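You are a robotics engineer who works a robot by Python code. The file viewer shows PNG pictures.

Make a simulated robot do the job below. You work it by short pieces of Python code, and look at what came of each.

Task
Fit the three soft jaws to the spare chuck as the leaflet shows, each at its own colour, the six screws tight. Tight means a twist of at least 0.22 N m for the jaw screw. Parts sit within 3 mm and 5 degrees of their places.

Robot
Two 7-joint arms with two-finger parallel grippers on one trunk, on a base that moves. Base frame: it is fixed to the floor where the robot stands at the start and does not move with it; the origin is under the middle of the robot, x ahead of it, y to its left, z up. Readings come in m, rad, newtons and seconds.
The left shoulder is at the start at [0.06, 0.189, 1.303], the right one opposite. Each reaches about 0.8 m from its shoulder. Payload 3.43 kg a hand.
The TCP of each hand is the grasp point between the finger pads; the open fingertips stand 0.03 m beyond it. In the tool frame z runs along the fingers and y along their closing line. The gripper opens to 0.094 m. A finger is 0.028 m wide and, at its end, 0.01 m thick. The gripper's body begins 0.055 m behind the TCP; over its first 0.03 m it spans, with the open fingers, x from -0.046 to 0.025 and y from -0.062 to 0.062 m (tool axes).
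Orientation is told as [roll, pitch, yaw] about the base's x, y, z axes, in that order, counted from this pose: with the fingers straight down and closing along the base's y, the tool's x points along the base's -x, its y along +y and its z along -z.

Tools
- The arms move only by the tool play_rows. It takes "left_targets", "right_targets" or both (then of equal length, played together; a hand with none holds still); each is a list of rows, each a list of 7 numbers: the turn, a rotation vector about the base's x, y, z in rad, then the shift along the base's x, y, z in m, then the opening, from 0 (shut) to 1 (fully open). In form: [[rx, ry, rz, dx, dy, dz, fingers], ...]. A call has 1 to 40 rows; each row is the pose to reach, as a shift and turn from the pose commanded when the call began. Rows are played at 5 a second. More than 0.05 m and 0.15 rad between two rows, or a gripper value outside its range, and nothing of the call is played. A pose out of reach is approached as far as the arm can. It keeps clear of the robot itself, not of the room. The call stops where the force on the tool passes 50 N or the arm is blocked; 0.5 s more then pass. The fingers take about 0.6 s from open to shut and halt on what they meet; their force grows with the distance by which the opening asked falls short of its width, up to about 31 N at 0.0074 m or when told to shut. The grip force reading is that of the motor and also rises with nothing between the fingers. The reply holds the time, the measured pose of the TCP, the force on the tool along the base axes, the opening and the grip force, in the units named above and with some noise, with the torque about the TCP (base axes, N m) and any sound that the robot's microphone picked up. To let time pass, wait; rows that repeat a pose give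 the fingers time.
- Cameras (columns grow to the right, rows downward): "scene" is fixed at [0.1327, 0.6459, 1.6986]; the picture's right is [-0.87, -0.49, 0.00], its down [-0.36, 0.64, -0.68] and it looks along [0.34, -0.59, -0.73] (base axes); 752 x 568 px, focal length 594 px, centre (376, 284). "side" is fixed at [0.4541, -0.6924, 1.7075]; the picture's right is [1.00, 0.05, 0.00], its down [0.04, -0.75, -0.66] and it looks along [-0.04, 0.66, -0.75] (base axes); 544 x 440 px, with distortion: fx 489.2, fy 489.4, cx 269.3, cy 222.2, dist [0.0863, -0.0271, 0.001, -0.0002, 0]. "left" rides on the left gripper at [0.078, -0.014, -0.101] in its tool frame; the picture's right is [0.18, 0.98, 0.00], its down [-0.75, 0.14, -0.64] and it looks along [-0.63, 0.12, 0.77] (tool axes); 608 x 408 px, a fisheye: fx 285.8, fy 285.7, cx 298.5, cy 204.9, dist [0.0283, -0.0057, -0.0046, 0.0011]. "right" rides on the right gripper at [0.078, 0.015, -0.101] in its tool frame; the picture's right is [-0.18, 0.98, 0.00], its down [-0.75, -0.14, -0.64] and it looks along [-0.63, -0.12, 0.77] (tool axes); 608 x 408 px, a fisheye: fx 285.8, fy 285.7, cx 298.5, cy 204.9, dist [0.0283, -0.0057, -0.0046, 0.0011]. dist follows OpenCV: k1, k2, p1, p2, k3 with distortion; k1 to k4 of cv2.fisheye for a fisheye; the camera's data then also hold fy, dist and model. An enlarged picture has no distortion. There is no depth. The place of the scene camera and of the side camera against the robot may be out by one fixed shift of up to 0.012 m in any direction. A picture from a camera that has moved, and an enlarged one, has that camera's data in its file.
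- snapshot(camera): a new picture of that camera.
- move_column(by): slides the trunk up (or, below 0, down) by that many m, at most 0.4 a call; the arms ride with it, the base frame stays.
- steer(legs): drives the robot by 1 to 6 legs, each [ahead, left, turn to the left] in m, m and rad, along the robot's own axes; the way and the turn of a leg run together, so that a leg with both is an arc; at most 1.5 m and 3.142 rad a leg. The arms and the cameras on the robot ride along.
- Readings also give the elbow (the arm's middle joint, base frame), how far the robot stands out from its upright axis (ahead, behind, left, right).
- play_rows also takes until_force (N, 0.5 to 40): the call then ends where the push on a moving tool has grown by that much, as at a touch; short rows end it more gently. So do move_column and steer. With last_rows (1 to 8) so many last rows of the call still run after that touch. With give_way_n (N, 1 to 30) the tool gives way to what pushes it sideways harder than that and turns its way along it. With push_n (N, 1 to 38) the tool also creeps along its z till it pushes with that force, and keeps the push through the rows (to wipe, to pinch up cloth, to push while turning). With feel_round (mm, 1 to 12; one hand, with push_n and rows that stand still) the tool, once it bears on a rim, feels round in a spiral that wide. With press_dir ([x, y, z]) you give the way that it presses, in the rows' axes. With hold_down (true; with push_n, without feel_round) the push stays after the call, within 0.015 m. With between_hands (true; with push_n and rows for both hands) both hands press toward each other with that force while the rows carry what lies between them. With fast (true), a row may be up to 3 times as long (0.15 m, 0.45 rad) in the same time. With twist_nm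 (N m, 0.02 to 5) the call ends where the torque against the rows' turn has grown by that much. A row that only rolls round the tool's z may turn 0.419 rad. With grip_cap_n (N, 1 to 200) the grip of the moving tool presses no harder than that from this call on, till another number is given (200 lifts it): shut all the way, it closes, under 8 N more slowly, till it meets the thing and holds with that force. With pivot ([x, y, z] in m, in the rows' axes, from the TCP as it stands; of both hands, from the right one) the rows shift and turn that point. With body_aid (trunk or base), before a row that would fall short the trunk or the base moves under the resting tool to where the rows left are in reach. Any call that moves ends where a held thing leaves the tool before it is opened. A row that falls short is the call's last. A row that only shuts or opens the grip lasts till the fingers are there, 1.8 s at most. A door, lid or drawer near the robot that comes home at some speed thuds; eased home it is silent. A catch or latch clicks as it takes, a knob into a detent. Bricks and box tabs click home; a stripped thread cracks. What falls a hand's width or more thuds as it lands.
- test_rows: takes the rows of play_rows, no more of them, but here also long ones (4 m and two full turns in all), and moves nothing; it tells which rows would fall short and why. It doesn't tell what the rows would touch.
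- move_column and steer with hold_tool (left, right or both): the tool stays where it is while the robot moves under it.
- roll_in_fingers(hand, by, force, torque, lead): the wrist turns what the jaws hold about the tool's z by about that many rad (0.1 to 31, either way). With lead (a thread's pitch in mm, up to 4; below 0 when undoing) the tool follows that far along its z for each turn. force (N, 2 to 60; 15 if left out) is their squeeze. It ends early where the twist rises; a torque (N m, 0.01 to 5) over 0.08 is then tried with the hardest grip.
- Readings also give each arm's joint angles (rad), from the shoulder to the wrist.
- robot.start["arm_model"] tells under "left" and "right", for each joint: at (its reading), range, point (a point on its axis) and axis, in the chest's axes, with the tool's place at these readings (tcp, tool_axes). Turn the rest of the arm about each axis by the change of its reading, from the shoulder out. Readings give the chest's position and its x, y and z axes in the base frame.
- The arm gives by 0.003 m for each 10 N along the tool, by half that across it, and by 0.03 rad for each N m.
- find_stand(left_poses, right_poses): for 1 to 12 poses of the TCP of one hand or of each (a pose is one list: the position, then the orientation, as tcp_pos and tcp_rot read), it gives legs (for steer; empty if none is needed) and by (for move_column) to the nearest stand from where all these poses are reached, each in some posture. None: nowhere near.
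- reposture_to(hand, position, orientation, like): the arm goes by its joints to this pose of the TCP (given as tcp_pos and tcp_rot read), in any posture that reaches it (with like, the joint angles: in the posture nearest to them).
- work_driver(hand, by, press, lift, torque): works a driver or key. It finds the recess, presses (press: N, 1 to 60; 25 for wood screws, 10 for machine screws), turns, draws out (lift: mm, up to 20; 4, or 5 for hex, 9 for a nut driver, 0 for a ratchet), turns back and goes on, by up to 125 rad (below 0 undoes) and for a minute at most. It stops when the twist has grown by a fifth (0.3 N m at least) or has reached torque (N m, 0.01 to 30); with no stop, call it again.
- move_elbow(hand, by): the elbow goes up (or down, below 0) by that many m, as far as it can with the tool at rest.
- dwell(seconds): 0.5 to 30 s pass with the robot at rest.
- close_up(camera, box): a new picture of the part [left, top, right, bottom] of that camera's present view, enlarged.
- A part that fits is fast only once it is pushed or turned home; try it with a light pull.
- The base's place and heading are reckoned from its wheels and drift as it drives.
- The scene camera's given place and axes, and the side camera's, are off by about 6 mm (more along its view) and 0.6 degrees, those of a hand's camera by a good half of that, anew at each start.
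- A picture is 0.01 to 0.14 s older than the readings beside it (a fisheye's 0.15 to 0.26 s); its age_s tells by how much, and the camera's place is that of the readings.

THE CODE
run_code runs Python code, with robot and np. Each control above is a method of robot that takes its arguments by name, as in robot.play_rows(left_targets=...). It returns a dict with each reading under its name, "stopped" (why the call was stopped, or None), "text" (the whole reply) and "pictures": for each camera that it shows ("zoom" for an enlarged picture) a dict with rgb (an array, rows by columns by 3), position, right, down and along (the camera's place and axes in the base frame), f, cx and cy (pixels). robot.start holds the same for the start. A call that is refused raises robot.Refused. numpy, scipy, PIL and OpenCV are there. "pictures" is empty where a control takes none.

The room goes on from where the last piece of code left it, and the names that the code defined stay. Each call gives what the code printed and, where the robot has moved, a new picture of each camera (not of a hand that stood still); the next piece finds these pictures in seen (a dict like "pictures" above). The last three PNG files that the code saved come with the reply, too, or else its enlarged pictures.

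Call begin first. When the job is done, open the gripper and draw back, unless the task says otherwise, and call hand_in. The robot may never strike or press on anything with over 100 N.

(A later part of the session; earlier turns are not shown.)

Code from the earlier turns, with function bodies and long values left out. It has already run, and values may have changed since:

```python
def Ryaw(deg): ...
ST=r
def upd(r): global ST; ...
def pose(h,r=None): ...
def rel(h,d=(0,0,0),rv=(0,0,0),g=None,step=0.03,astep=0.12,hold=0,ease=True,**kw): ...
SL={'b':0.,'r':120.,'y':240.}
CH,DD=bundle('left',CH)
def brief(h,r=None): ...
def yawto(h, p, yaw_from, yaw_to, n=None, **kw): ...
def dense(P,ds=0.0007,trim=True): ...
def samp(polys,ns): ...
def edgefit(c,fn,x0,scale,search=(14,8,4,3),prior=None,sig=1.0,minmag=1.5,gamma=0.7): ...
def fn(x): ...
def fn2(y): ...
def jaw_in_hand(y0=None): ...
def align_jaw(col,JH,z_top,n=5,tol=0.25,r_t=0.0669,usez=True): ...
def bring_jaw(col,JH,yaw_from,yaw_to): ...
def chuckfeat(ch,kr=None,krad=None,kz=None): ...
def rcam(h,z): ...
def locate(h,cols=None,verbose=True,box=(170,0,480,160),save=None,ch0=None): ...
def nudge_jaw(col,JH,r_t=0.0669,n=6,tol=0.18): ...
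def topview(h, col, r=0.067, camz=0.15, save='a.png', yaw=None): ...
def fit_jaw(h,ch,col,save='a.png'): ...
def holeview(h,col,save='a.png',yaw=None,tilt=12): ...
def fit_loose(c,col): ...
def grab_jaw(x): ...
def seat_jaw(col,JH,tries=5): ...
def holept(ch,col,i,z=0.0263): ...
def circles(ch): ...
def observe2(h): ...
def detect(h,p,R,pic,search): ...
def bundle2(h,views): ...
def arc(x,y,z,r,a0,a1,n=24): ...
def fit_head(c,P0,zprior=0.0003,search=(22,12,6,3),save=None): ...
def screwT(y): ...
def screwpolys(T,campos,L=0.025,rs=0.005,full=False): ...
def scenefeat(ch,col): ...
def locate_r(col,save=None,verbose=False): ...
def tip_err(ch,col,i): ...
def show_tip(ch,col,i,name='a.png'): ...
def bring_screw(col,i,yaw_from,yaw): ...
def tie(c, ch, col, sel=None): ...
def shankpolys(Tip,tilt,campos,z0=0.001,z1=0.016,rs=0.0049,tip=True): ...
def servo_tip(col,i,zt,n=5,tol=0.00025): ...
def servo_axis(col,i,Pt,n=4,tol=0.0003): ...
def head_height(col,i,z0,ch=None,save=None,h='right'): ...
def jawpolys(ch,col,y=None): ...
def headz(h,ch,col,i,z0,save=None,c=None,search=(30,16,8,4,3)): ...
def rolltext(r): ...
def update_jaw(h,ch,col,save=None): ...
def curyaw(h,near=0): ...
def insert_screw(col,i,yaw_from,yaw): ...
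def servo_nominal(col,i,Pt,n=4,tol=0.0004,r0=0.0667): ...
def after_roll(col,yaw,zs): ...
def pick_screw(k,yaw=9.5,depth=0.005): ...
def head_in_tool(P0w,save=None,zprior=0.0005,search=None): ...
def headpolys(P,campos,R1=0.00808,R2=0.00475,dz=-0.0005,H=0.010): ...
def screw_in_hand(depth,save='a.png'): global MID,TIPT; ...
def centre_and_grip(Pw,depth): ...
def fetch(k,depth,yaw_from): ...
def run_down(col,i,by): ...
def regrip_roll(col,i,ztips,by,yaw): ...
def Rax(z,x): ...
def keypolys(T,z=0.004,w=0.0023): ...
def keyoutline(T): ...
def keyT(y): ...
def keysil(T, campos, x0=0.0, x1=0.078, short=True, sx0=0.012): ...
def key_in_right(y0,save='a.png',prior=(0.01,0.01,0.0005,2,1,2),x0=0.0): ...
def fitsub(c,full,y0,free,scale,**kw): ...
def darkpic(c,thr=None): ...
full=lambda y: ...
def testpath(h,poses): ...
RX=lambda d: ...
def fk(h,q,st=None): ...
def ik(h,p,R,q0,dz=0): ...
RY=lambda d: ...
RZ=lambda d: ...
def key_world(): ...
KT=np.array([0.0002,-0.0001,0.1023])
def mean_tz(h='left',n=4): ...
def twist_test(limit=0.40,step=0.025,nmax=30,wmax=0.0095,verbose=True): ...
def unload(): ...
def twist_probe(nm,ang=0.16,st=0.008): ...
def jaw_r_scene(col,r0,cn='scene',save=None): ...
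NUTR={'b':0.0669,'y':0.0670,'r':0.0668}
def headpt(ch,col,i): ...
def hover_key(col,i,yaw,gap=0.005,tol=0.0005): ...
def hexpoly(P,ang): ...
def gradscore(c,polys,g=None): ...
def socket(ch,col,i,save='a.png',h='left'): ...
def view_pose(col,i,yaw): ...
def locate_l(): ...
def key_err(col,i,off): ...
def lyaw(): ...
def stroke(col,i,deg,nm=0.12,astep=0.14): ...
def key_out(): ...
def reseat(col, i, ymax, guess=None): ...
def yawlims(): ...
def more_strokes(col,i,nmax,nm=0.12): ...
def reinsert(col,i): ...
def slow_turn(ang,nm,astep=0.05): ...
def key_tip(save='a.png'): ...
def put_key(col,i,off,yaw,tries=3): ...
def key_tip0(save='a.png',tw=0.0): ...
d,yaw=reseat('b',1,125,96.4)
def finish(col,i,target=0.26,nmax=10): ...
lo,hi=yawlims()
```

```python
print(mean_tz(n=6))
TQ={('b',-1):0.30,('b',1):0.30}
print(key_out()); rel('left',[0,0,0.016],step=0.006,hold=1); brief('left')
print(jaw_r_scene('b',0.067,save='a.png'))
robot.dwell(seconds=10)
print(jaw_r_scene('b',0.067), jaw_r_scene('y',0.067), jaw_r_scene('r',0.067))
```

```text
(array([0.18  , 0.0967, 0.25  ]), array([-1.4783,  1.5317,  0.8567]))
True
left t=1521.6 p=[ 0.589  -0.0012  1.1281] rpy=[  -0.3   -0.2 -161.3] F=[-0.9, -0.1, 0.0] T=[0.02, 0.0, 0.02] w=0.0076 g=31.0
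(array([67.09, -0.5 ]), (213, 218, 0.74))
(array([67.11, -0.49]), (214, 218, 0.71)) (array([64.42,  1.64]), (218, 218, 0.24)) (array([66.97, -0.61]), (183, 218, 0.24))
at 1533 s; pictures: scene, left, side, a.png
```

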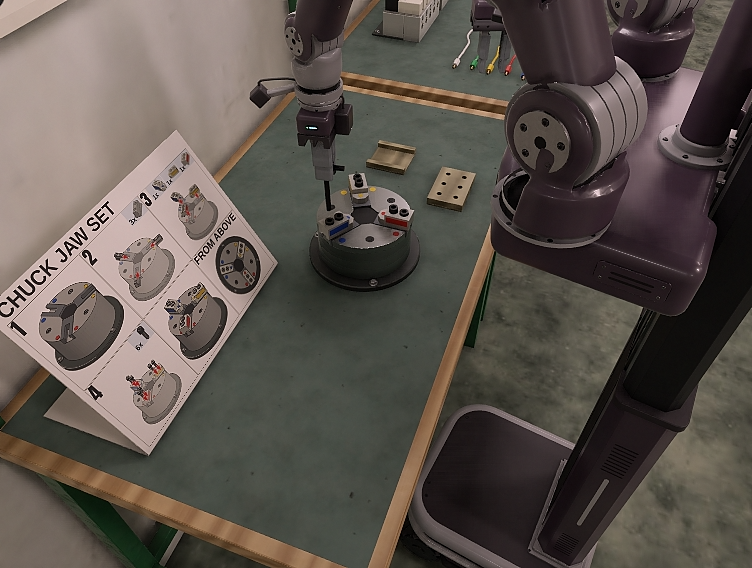

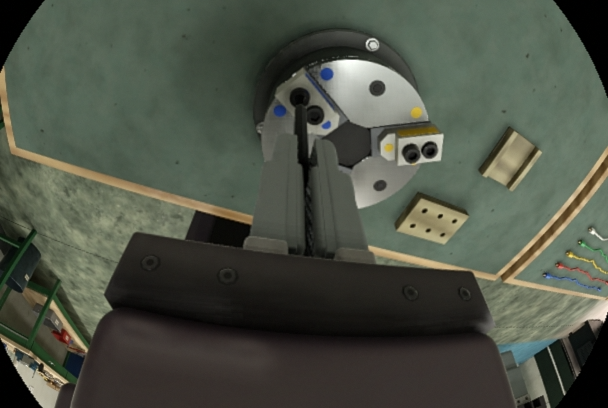

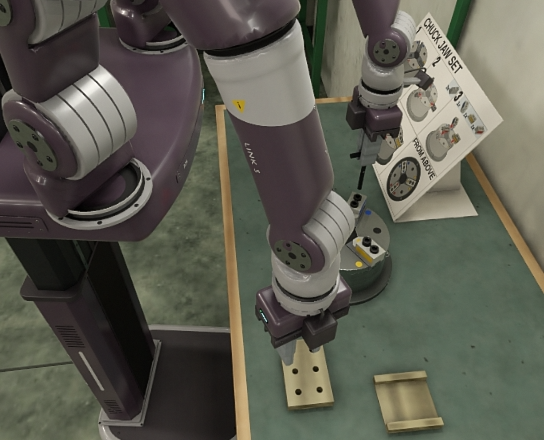

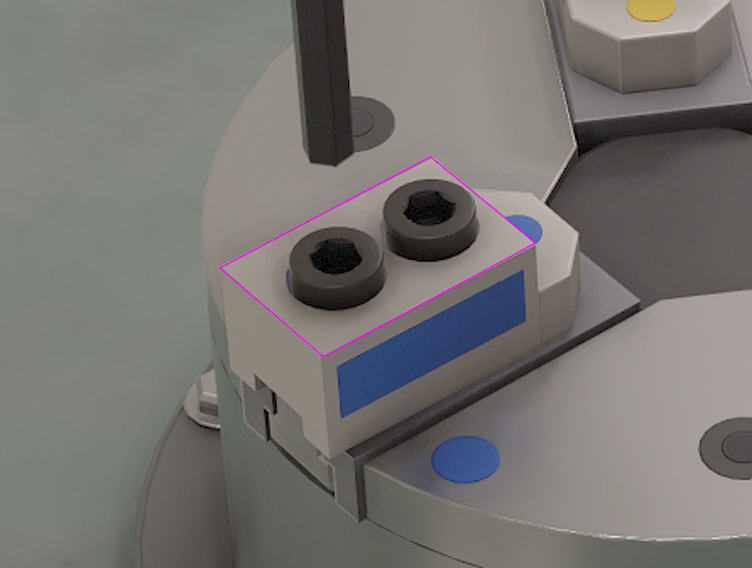

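```python
print(locate_l(), CH)
P=headpt(CH,'r',-1); R=Ryaw(-170.4)
yawto('left',np.r_[(P-R@KT-0.008*R[:,0])[:2],1.130],lyaw(),-170.4,hold=2); brief('left'); print(yawlims())
ch=locate_l(); print(ch); update_jaw('left',ch,'r','a.png'); print(socket(ch,'r',-1,'b.png'))
```

```text
[ 0.5622 -0.0725  0.971  69.6853] [ 0.5613 -0.0727  0.9715 69.5747]
left t=1539.0 p=[ 0.5001 -0.0843  1.1295] rpy=[  -0.3    0.  -170.3] F=[0.27, -0.26, -0.02] T=[-0.02, 0.02, -0.02] w=0.0076 g=31.3
(np.float64(-200.97639725125782), np.float64(132.02360274874218))
[ 0.5636 -0.0728  0.9714 69.6466]
  jaw r [66.6  -0.12 -0.12] (162, 175, 0.24)
  socket r -1 off [-0.01  0.28] hex 3.4 score 34.7
(array([-0.    ,  0.0003,  0.    ]), np.float64(3.4208937141706386))
at 1541 s; pictures: scene, left, side, a.png, b.png
```

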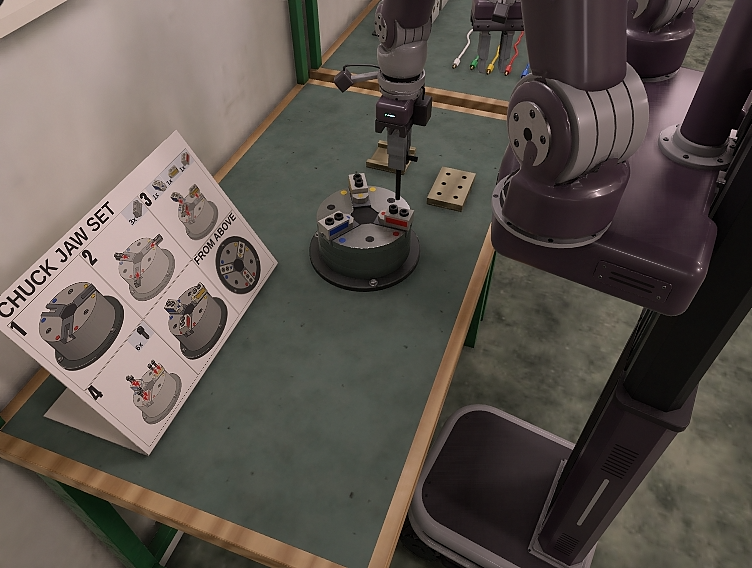

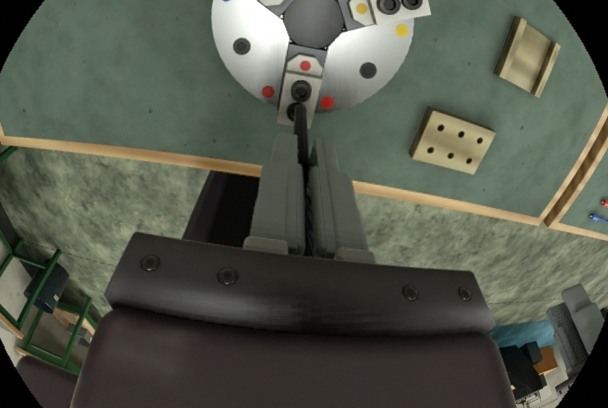

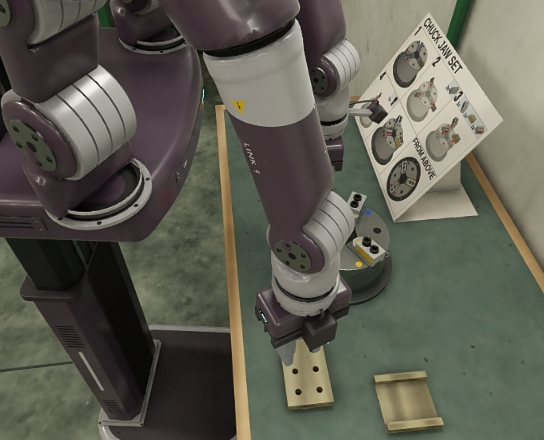

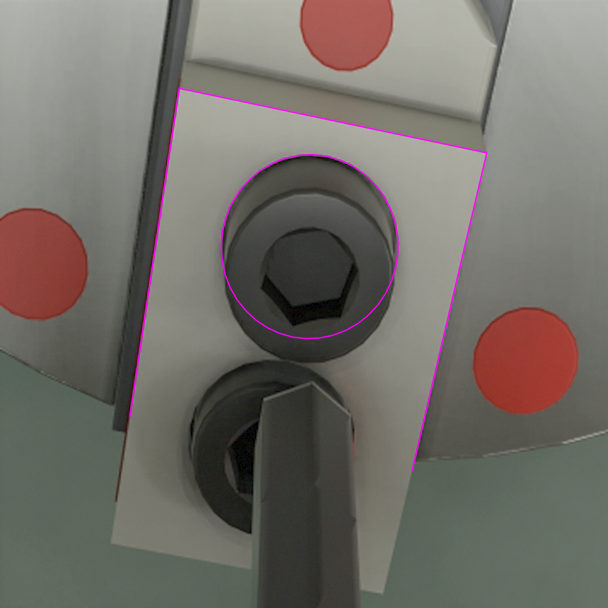

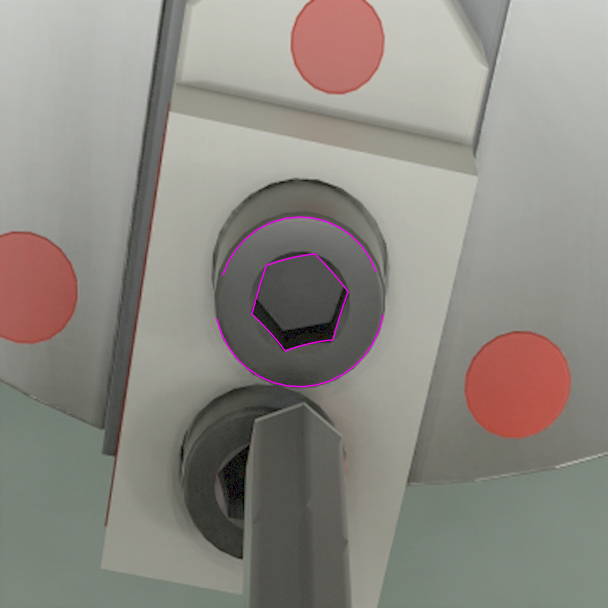

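```python
lo,hi=yawlims(); d,yaw=reseat('r',-1,hi,123.4); print(d,yaw); brief('left')
if d is not None:
    lo,hi=yawlims(); r,done=stroke('r',-1,min(315,lyaw()-lo),0.12)
```

```text
socket r -1 off [ 0.06 -0.07] hex 1.7 score 29.2
  expected 123.4 found 121.7
  down [ 0.57 -0.27  0.61] [-0.17, -0.04, -0.37] True
  down [0.62 0.28 0.66] [-0.09, -0.16, -0.41] True
["left joints allow a turn about the tool's z of: [5.585, -0.349]", 'the left tool went since the first touch: [-0.0016, 0.0009, -0.0059]', 'stopped in row 3 (left hand): it sank and bears again, or is held from two sides; the commanded pose is now the measured one']
  felt [-1.27  1.38 -5.42] [-0.39, -0.26, -0.19]
[-0.0013  0.0014 -0.0054] 121.7445981805793
left t=1570.8 p=[ 0.5053 -0.0812  1.104 ] rpy=[  0.4   0.2 120.7] F=[-0.39, -0.26, -0.19] T=[0.01, 0.01, -0.03] w=0.0076 g=31.2
 stroke 315 deg HT 8.4 F [-0.8, -1.2, 1.7] T [-0.16, 0.03, 0.01] w 0.0076 None
at 1580 s; pictures: scene, left, side, b.png
```

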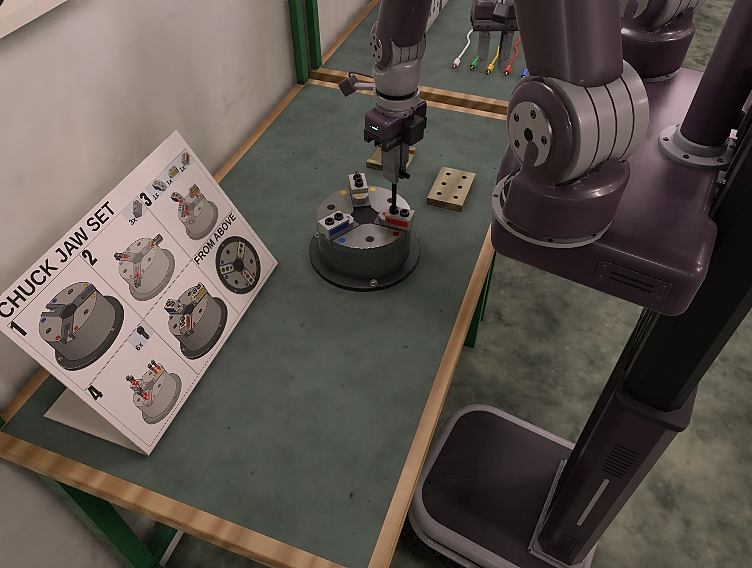

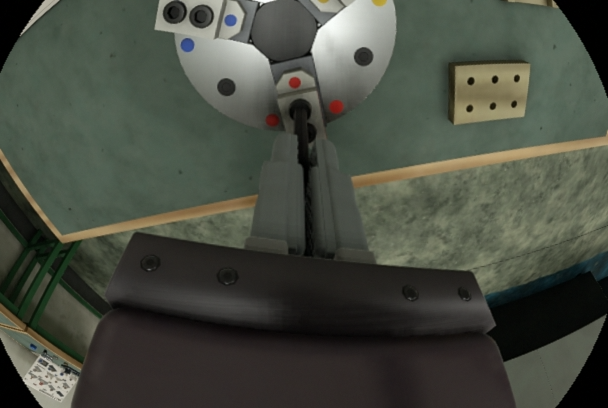

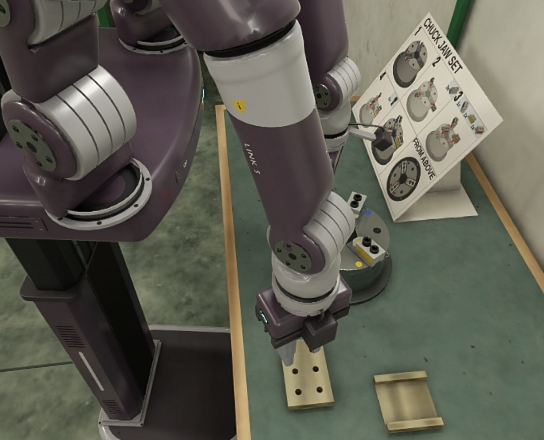

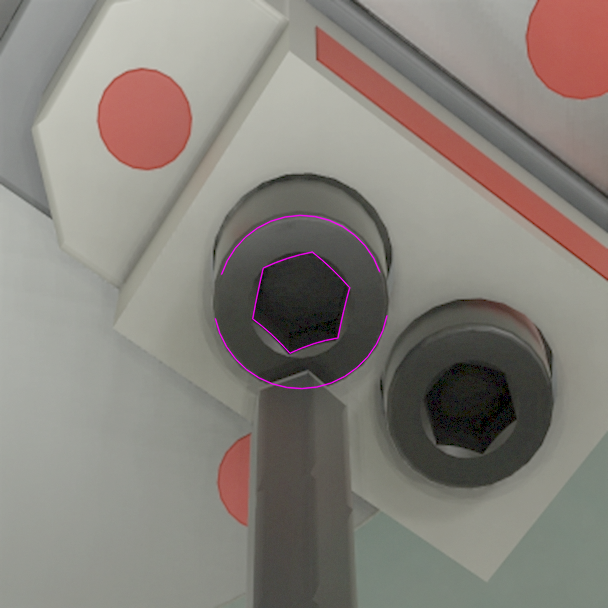

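```python
res=more_strokes('r',-1,2); print(res); brief('left'); print(jaw_r_scene('r',0.067,save='a.png'))
```

```text
socket r -1 off [-0.29 -0.15] hex 50.2 score 33.3
  expected 108.9 found 110.2
  down [-0.13 -0.25  0.81] [-0.59, 0.15, -0.42] True
["left joints allow a turn about the tool's z of: [5.411, -0.524]", 'the left tool went since the first touch: [-0.0007, 0.0021, -0.0059]', 'stopped in row 3 (left hand): it sank and bears again, or is held from two sides; the commanded pose is now the measured one']
  felt [-0.87  0.78 -5.37] [-0.51, 0.27, -0.06]
 stroke 309 deg HT 7.1 F [-0.5, -1.0, -2.4] T [-0.15, -0.02, 0.0] w 0.0076 None
  socket r -1 off [-1.64 -0.35] hex 44.4 score 35.3
  expected 103.2 found 104.4
  down [ 0.14  0.12 -5.43] [-0.49, 0.24, 1.24] True
 stroke 304 deg HT 5.8 F [-0.3, 0.2, -0.5] T [0.07, 0.01, 0.02] w 0.0076 None
None
left t=1664.4 p=[ 0.5048 -0.0835  1.0997] rpy=[ -0.5   0.  159.5] F=[-0.3, 0.2, -0.5] T=[0.07, 0.01, 0.02] w=0.0076 g=30.8
(array([69.1 , -0.37]), (199, 218, 0.25))
at 1665 s; pictures: scene, left, side, b.png, a.png
```

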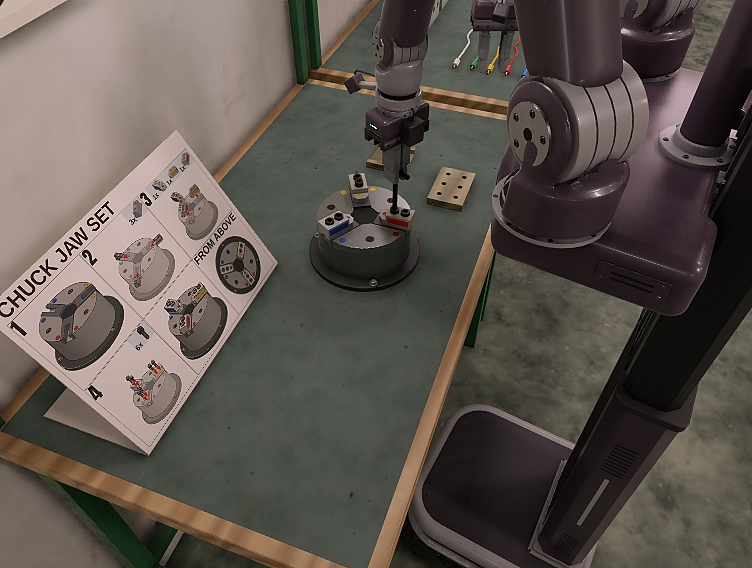

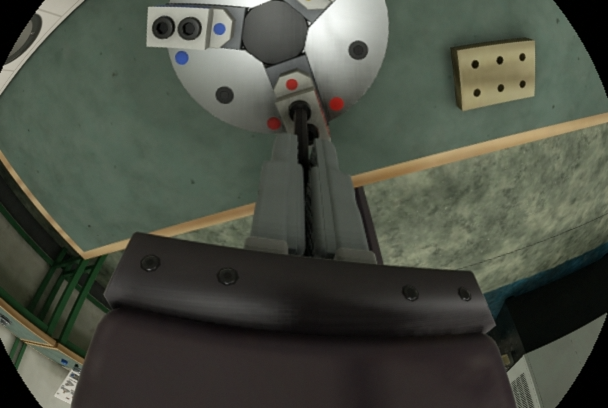

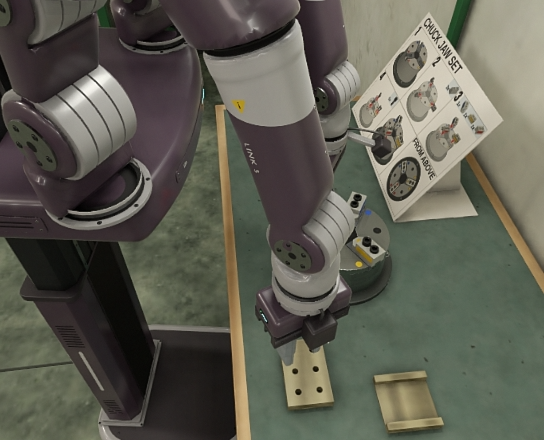

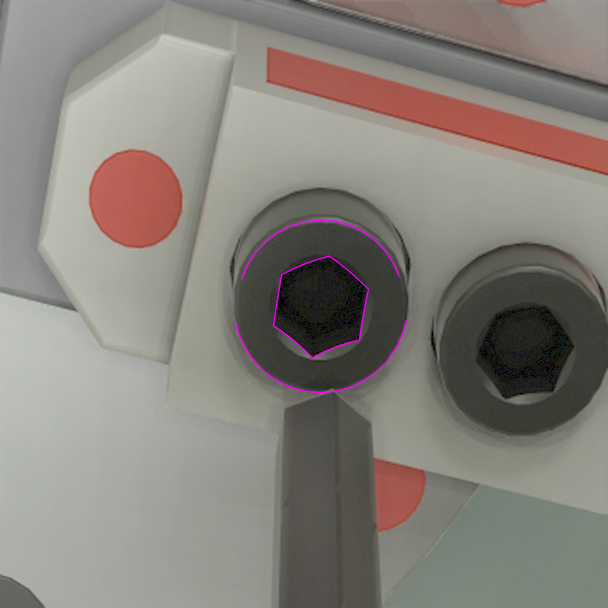

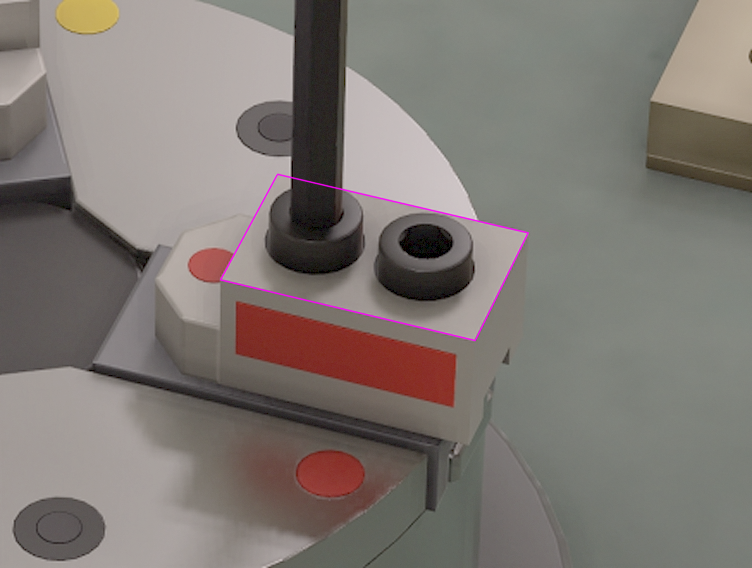

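```python
def inward(col): a=np.radians(CH[3]+SL[col]); return -np.array([np.cos(a),np.sin(a),0])
print(inward('r'))
NUTR['r']=0.0689
d=reinsert('r',-1); print(d); brief('left')
print(jaw_r_scene('r',0.068))
```

```text
[ 0.9861  0.1663 -0.    ]
  socket r -1 off [ 0.34 -0.03] hex 43.6 score 34.4
  expected 102.5 found 103.6
  down [ 0.65  0.46 -5.26] [0.07, 0.58, -0.01] True
[ 0.0007  0.0005 -0.0053]
left t=1694.6 p=[ 0.5053 -0.0824  1.1005] rpy=[  0.   -0.1 102.6] F=[0.07, 0.58, -0.01] T=[0.06, 0.0, 0.04] w=0.0076 g=31.1
(array([68.98, -0.5 ]), (204, 218, 0.24))
at 1695 s; pictures: scene, left, side, b.png
```

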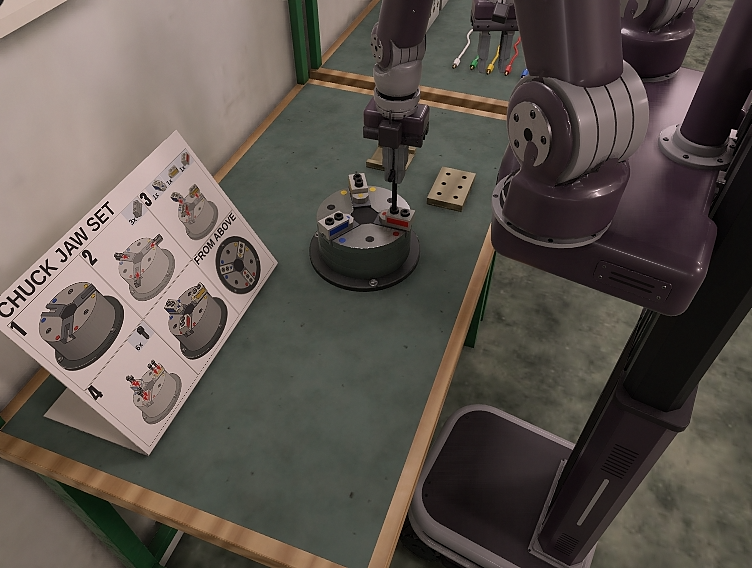

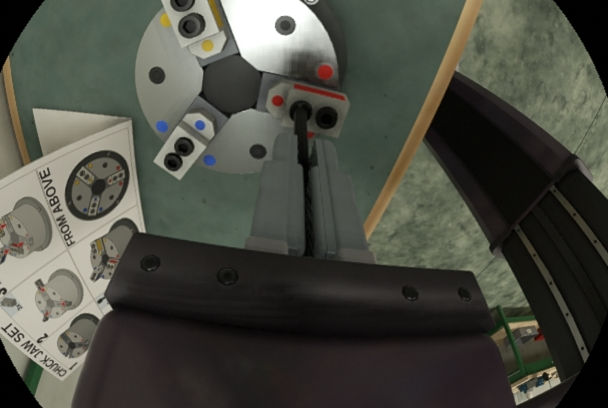

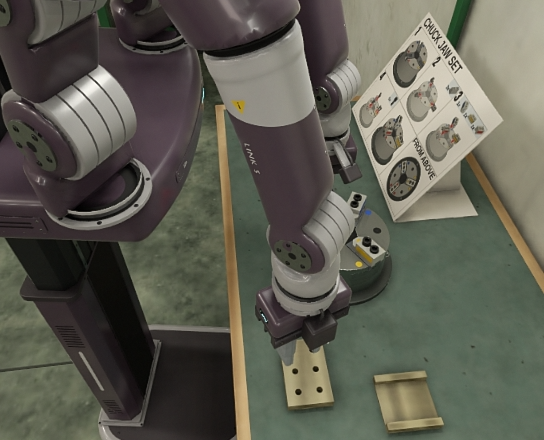

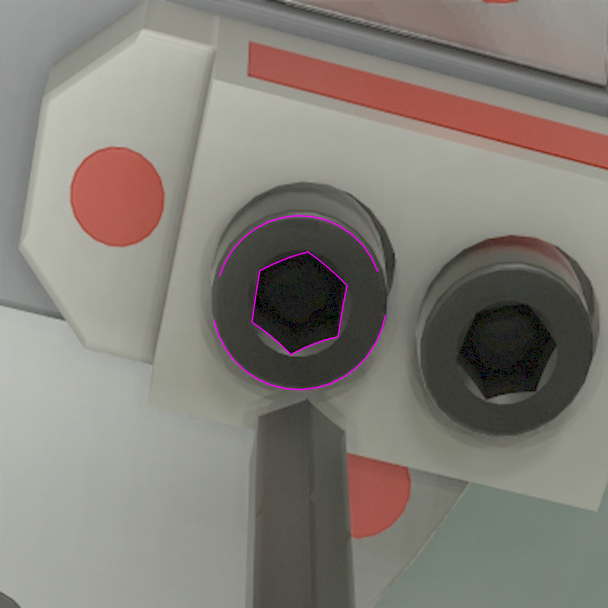

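```python
def push_home(col,nmax=6,fmax=3.0,cn='scene',rgoal=67.35):
    u=inward(col)
    for k in range(nmax):
        rel('left',u*0.001,step=0.001,hold=2); T,F=mean_tz(n=2)
        y,q=jaw_r_scene(col,0.0675,cn)
        print('  push',k,'r',y,q[0],'Fu %.1f'%(F@u),np.round(F,1),'w',ST['left_gripper_width'])
        if F@u<-fmax or y[0]<rgoal: break
    return y
push_home('r')
```

```text
push 0 r [68.94 -0.52] 205 Fu -1.1 [-1.2  0.4  1.9] w 0.0076
  push 1 r [68.35 -0.64] 204 Fu -1.5 [-1.4 -0.2  2.8] w 0.0076
  push 2 r [67.74 -0.67] 202 Fu -1.8 [-1.8  0.1  2.7] w 0.0076
  push 3 r [67.15 -0.67] 205 Fu -2.2 [-2.2  0.  -0.3] w 0.0076
at 1707 s; pictures: scene, side, 1780_zoom.png, 1784_zoom.png, 1788_zoom.png
```

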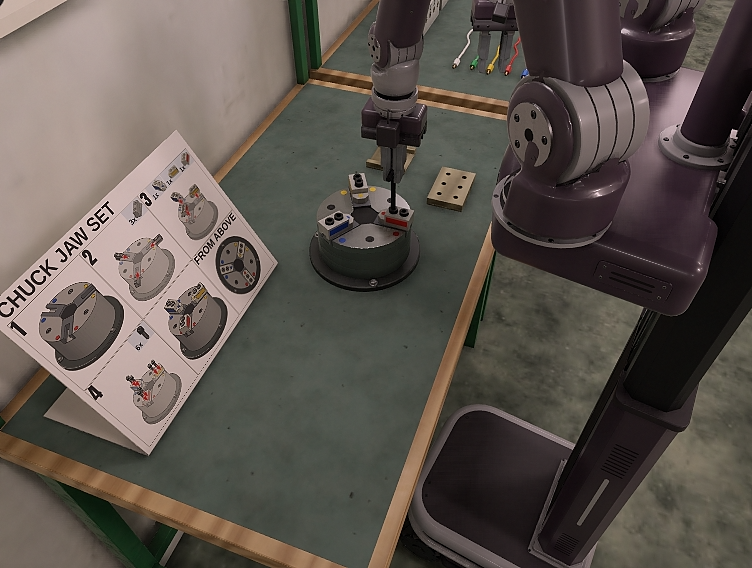

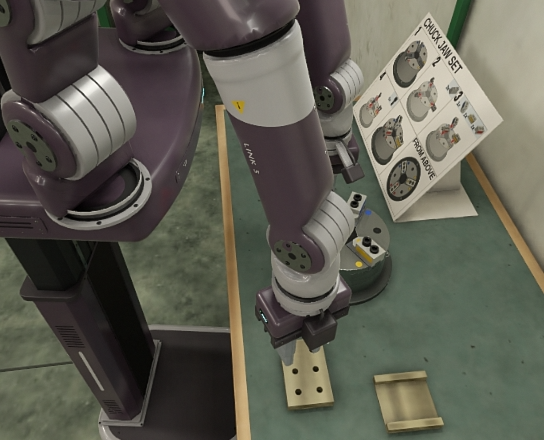

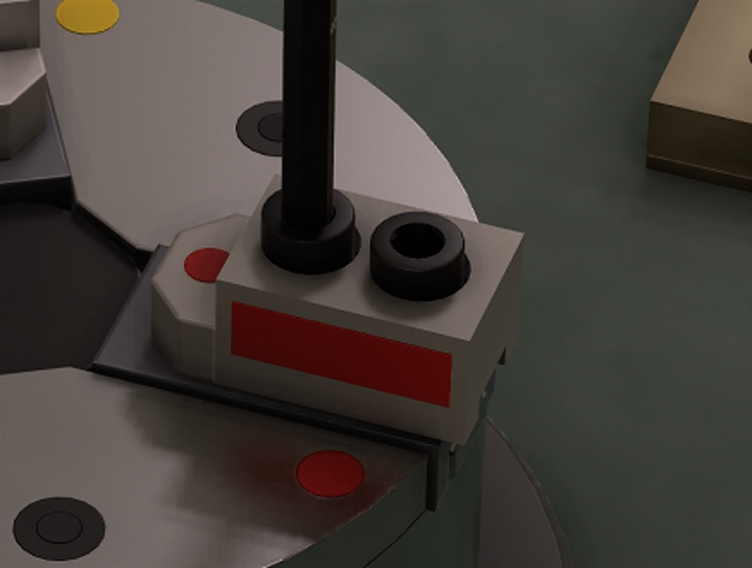

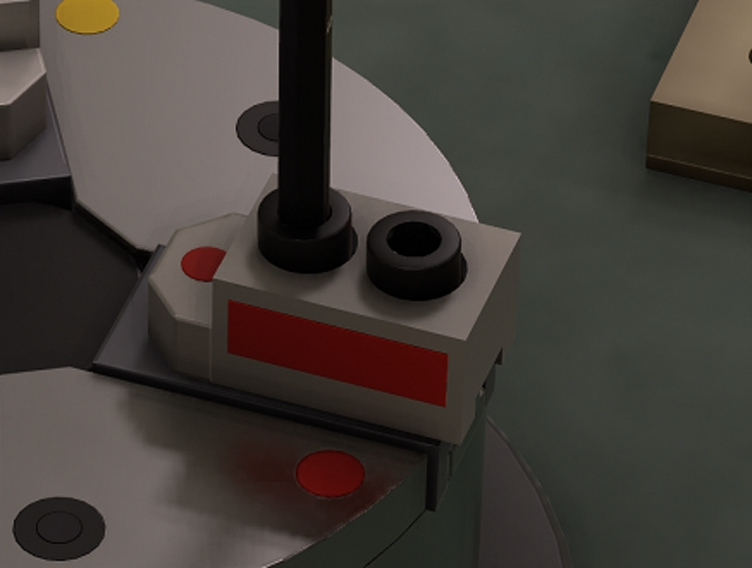

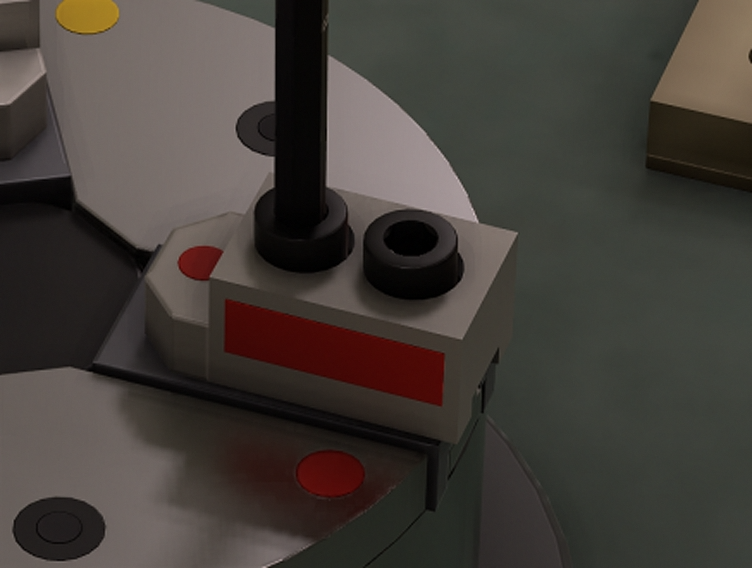

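```python
NUTR['r']=0.0668
rel('left',-inward('r')*0.0007,step=0.001,hold=1)
for k in range(3):
    lo,hi=yawlims()
    if lyaw()-lo<15: break
    r,done=stroke('r',-1,min(95,lyaw()-lo),0.12,astep=0.1); T,F=mean_tz(n=2)
    print('   T',np.round(T,2),'F',np.round(F,1),jaw_r_scene('r',0.0675,save='a.png'),round(lyaw()))
    if r['stopped'] or T[2]>0.08: break
```

```text
stroke 95 deg HT 5.4 F [-1.3, -0.9, 0.7] T [-0.07, 0.2, 0.03] w 0.0076 None
   T [-0.04  0.23  0.  ] F [-1.7 -0.2  2.7] (array([67.12, -0.6 ]), (205, 218, 0.72)) 8
 stroke 95 deg HT 5.0 F [-1.2, 1.7, 3.4] T [0.15, 0.14, 0.05] w 0.0076 None
   T [0.16 0.14 0.03] F [-1.7  1.4  2.6] (array([67.11, -0.57]), (207, 218, 0.5)) -87
 stroke 95 deg HT 5.0 F [-0.2, 0.7, -0.1] T [0.05, -0.04, -0.04] w 0.0076 None
   T [ 0.04 -0.03  0.04] F [ 0.4  0.6 -0.6] (array([67.1 , -0.47]), (195, 218, 0.51)) -183
at 1727 s; pictures: scene, left, side, a.png
```

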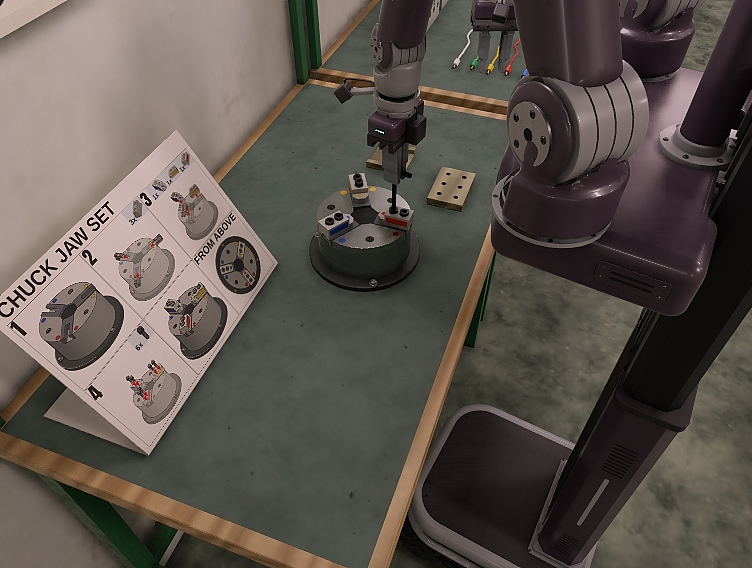

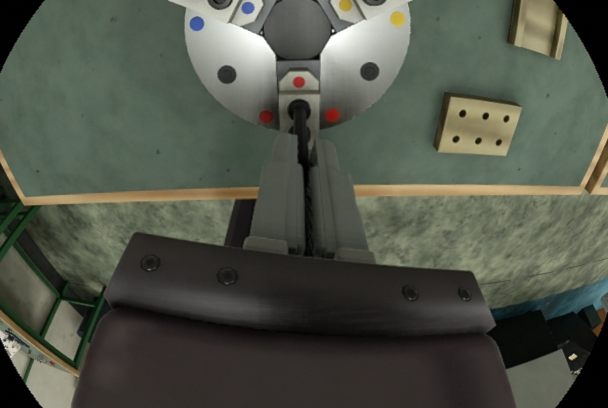

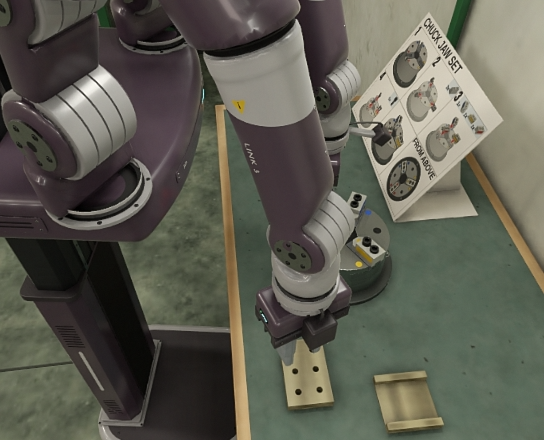

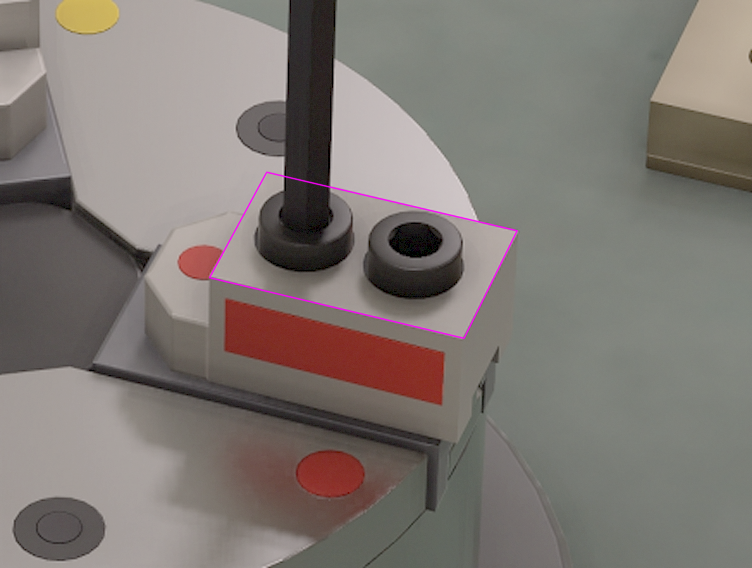

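```python
d=reinsert('r',-1); print(d, jaw_r_scene('r',0.0675))
def run_down(col,i,piece=60,cn='scene'):
    while True:
        lo,hi=yawlims()
        if lyaw()-lo<15: return False
        r,done=stroke(col,i,min(piece,lyaw()-lo),0.12,astep=0.1); T,F=mean_tz(n=2)
        y,q=jaw_r_scene(col,0.0675,cn,save='a.png')
        print('   T',np.round(T,2),'F',np.round(F,1),y,q[0],round(lyaw()))
        if r['stopped'] or T[2]>0.07: return True
        if y[0]>68.2: return None
if d is not None: print(run_down('r',-1))
```

```text
socket r -1 off [-0.19 -1.26] hex 1.9 score 31.3
  expected 120.4 found 121.9
  down [ 0.24 -0.3   0.37] [0.04, 0.26, -0.43] True
["left joints allow a turn about the tool's z of: [5.585, -0.175]", 'the left tool went since the first touch: [0.0023, -0.001, -0.0002]']
  felt [ 1.89 -1.51 -0.1 ] [-0.8, 1.13, 4.89]
  down [ 0.02 -0.97  0.2 ] [0.06, -0.05, -0.38] True
["left joints allow a turn about the tool's z of: [5.585, -0.349]", 'the left tool went since the first touch: [0.001, 0.0028, -0.006]', 'stopped in row 3 (left hand): it sank and bears again, or is held from two sides; the commanded pose is now the measured one']
  felt [ 0.02  2.27 -6.12] [-0.55, 0.29, 0.05]
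[ 0.      0.0023 -0.0061] (array([67.45, -0.36]), (198, 218, 0.28))
 stroke 60 deg HT 5.0 F [0.5, -0.9, -0.6] T [-0.05, -0.11, -0.01] w 0.0076 None
   T [-0.06 -0.06  0.01] F [ 0.4 -0.2 -0.6] [67.51 -0.37] 203 61
 stroke 60 deg HT 5.0 F [0.8, 0.0, 2.9] T [-0.09, -0.07, 0.0] w 0.0076 None
   T [-0.09 -0.07  0.01] F [ 1.  -0.7  2.3] [68.12 -0.56] 196 1
 stroke 60 deg HT 5.0 F [-0.9, -3.0, -1.4] T [-0.23, 0.07, 0.1] w 0.0076 None
   T [-0.2   0.07  0.08] F [-0.7 -2.4 -0.8] [68.11 -0.6 ] 198 -59
True
at 1803 s; pictures: scene, left, side, b.png, a.png
```

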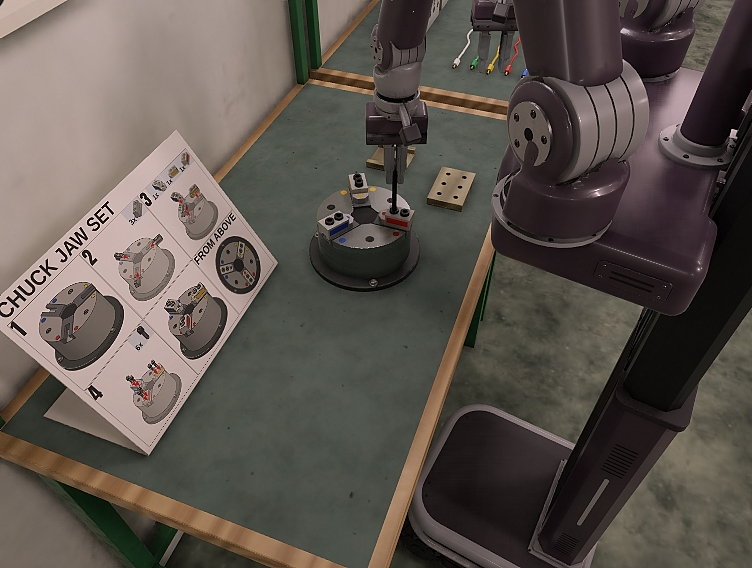

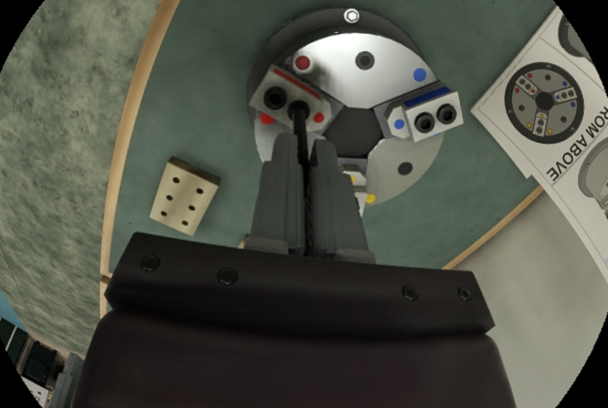

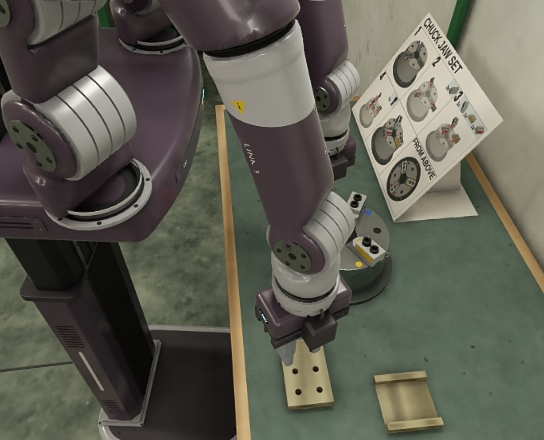

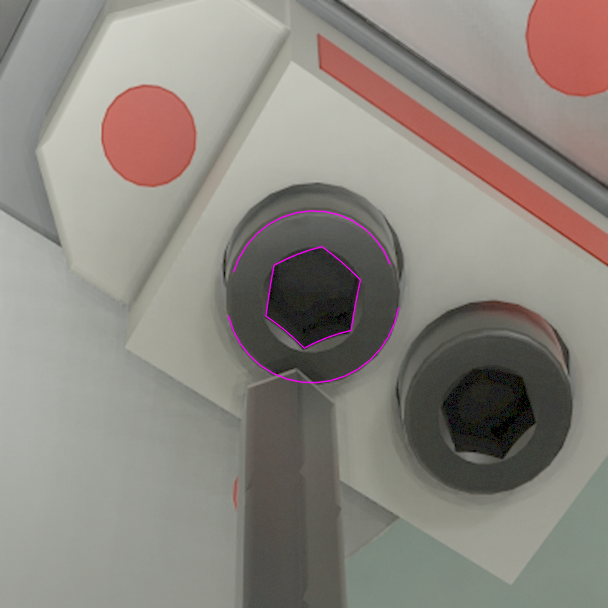

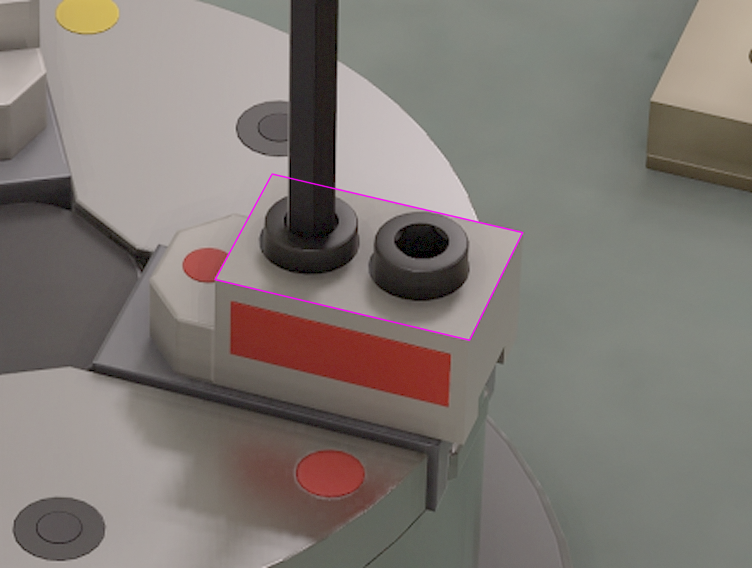

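```python
rel('left',[0,-0.0012,0],step=0.001,hold=1)
y=push_home('r',nmax=4,fmax=3.0); T,F=mean_tz(n=2); print(T,F); jaw_r_scene('r',0.0675,save='a.png')
```

```text
push 0 r [68.08 -0.6 ] 200 Fu -2.5 [-2.5 -0.6 -0.4] w 0.0076
  push 1 r [68.08 -0.6 ] 201 Fu -2.9 [-2.8 -0.7 -0.5] w 0.0076
  push 2 r [68.06 -0.6 ] 199 Fu -4.5 [-4.5 -0.3 -0.3] w 0.0076
[-0.05   0.345  0.085] [-4.3   -0.205 -0.555]
at 1815 s; pictures: scene, side, a.png
```

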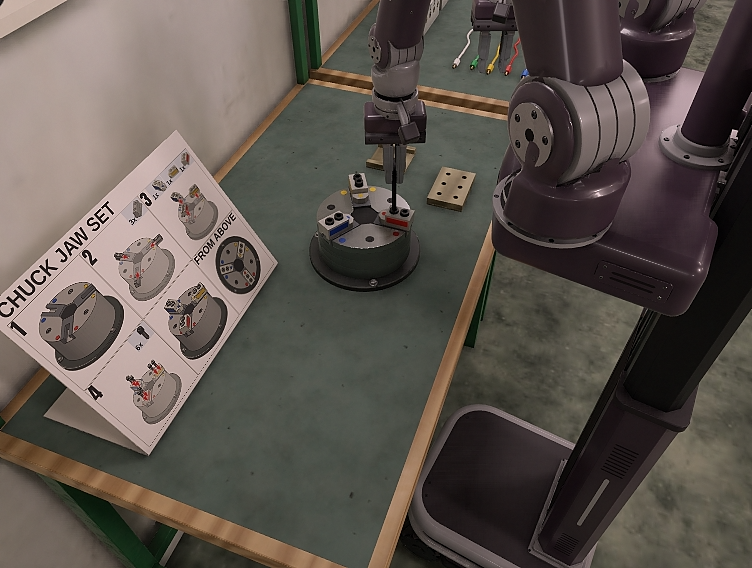

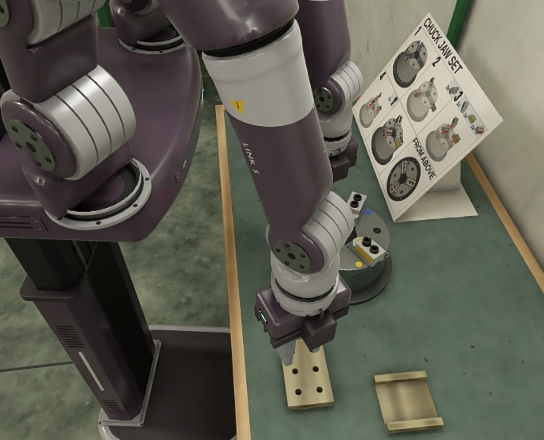

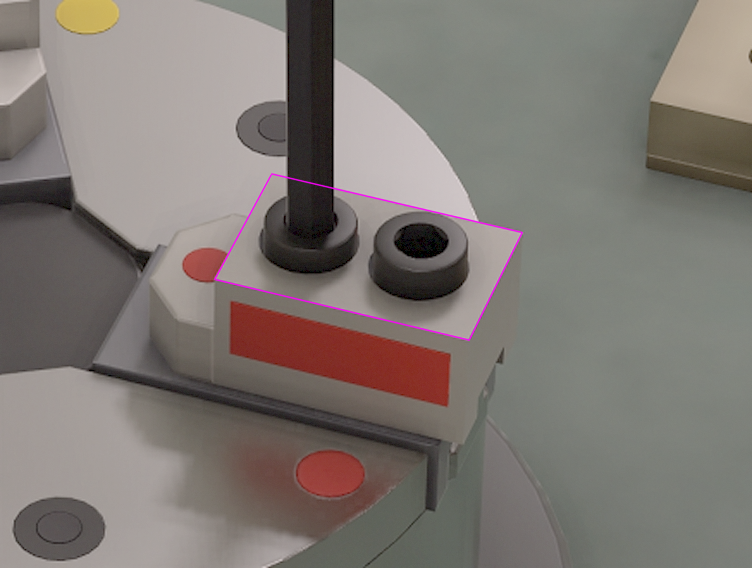

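```python
rel('left',-inward('r')*0.0012,step=0.001,hold=1)
def turn(ang,astep=0.08,**kw):
    p,R=pose('left'); n=int(np.ceil(abs(ang)/astep))
    rows=[[0.,0.,float(ang*k/n),0.,0.,0.,0.0] for k in range(1,n+1)]
    return upd(robot.play_rows(left_targets=rows,pivot=[float(x) for x in R@KT],**kw))
for k in range(3):
    turn(np.radians(20)); T,F=mean_tz(n=2); y,q=jaw_r_scene('r',0.0675,save='a.png')
    print(round(lyaw()),'T',np.round(T,2),'F',np.round(F,1),y)
    if y[0]<67.4: break
```

```text
-39 T [-0.04  0.24 -0.08] F [-3.3 -0.1 -0.5] [67.99 -0.56]
-19 T [-0.04  0.32 -0.02] F [-3.1 -0.4 -0.9] [67.97 -0.56]
1 T [0.03 0.02 0.01] F [-0.2  0.4 -0.9] [67.62 -0.51]
at 1828 s; pictures: scene, left, side, a.png
```

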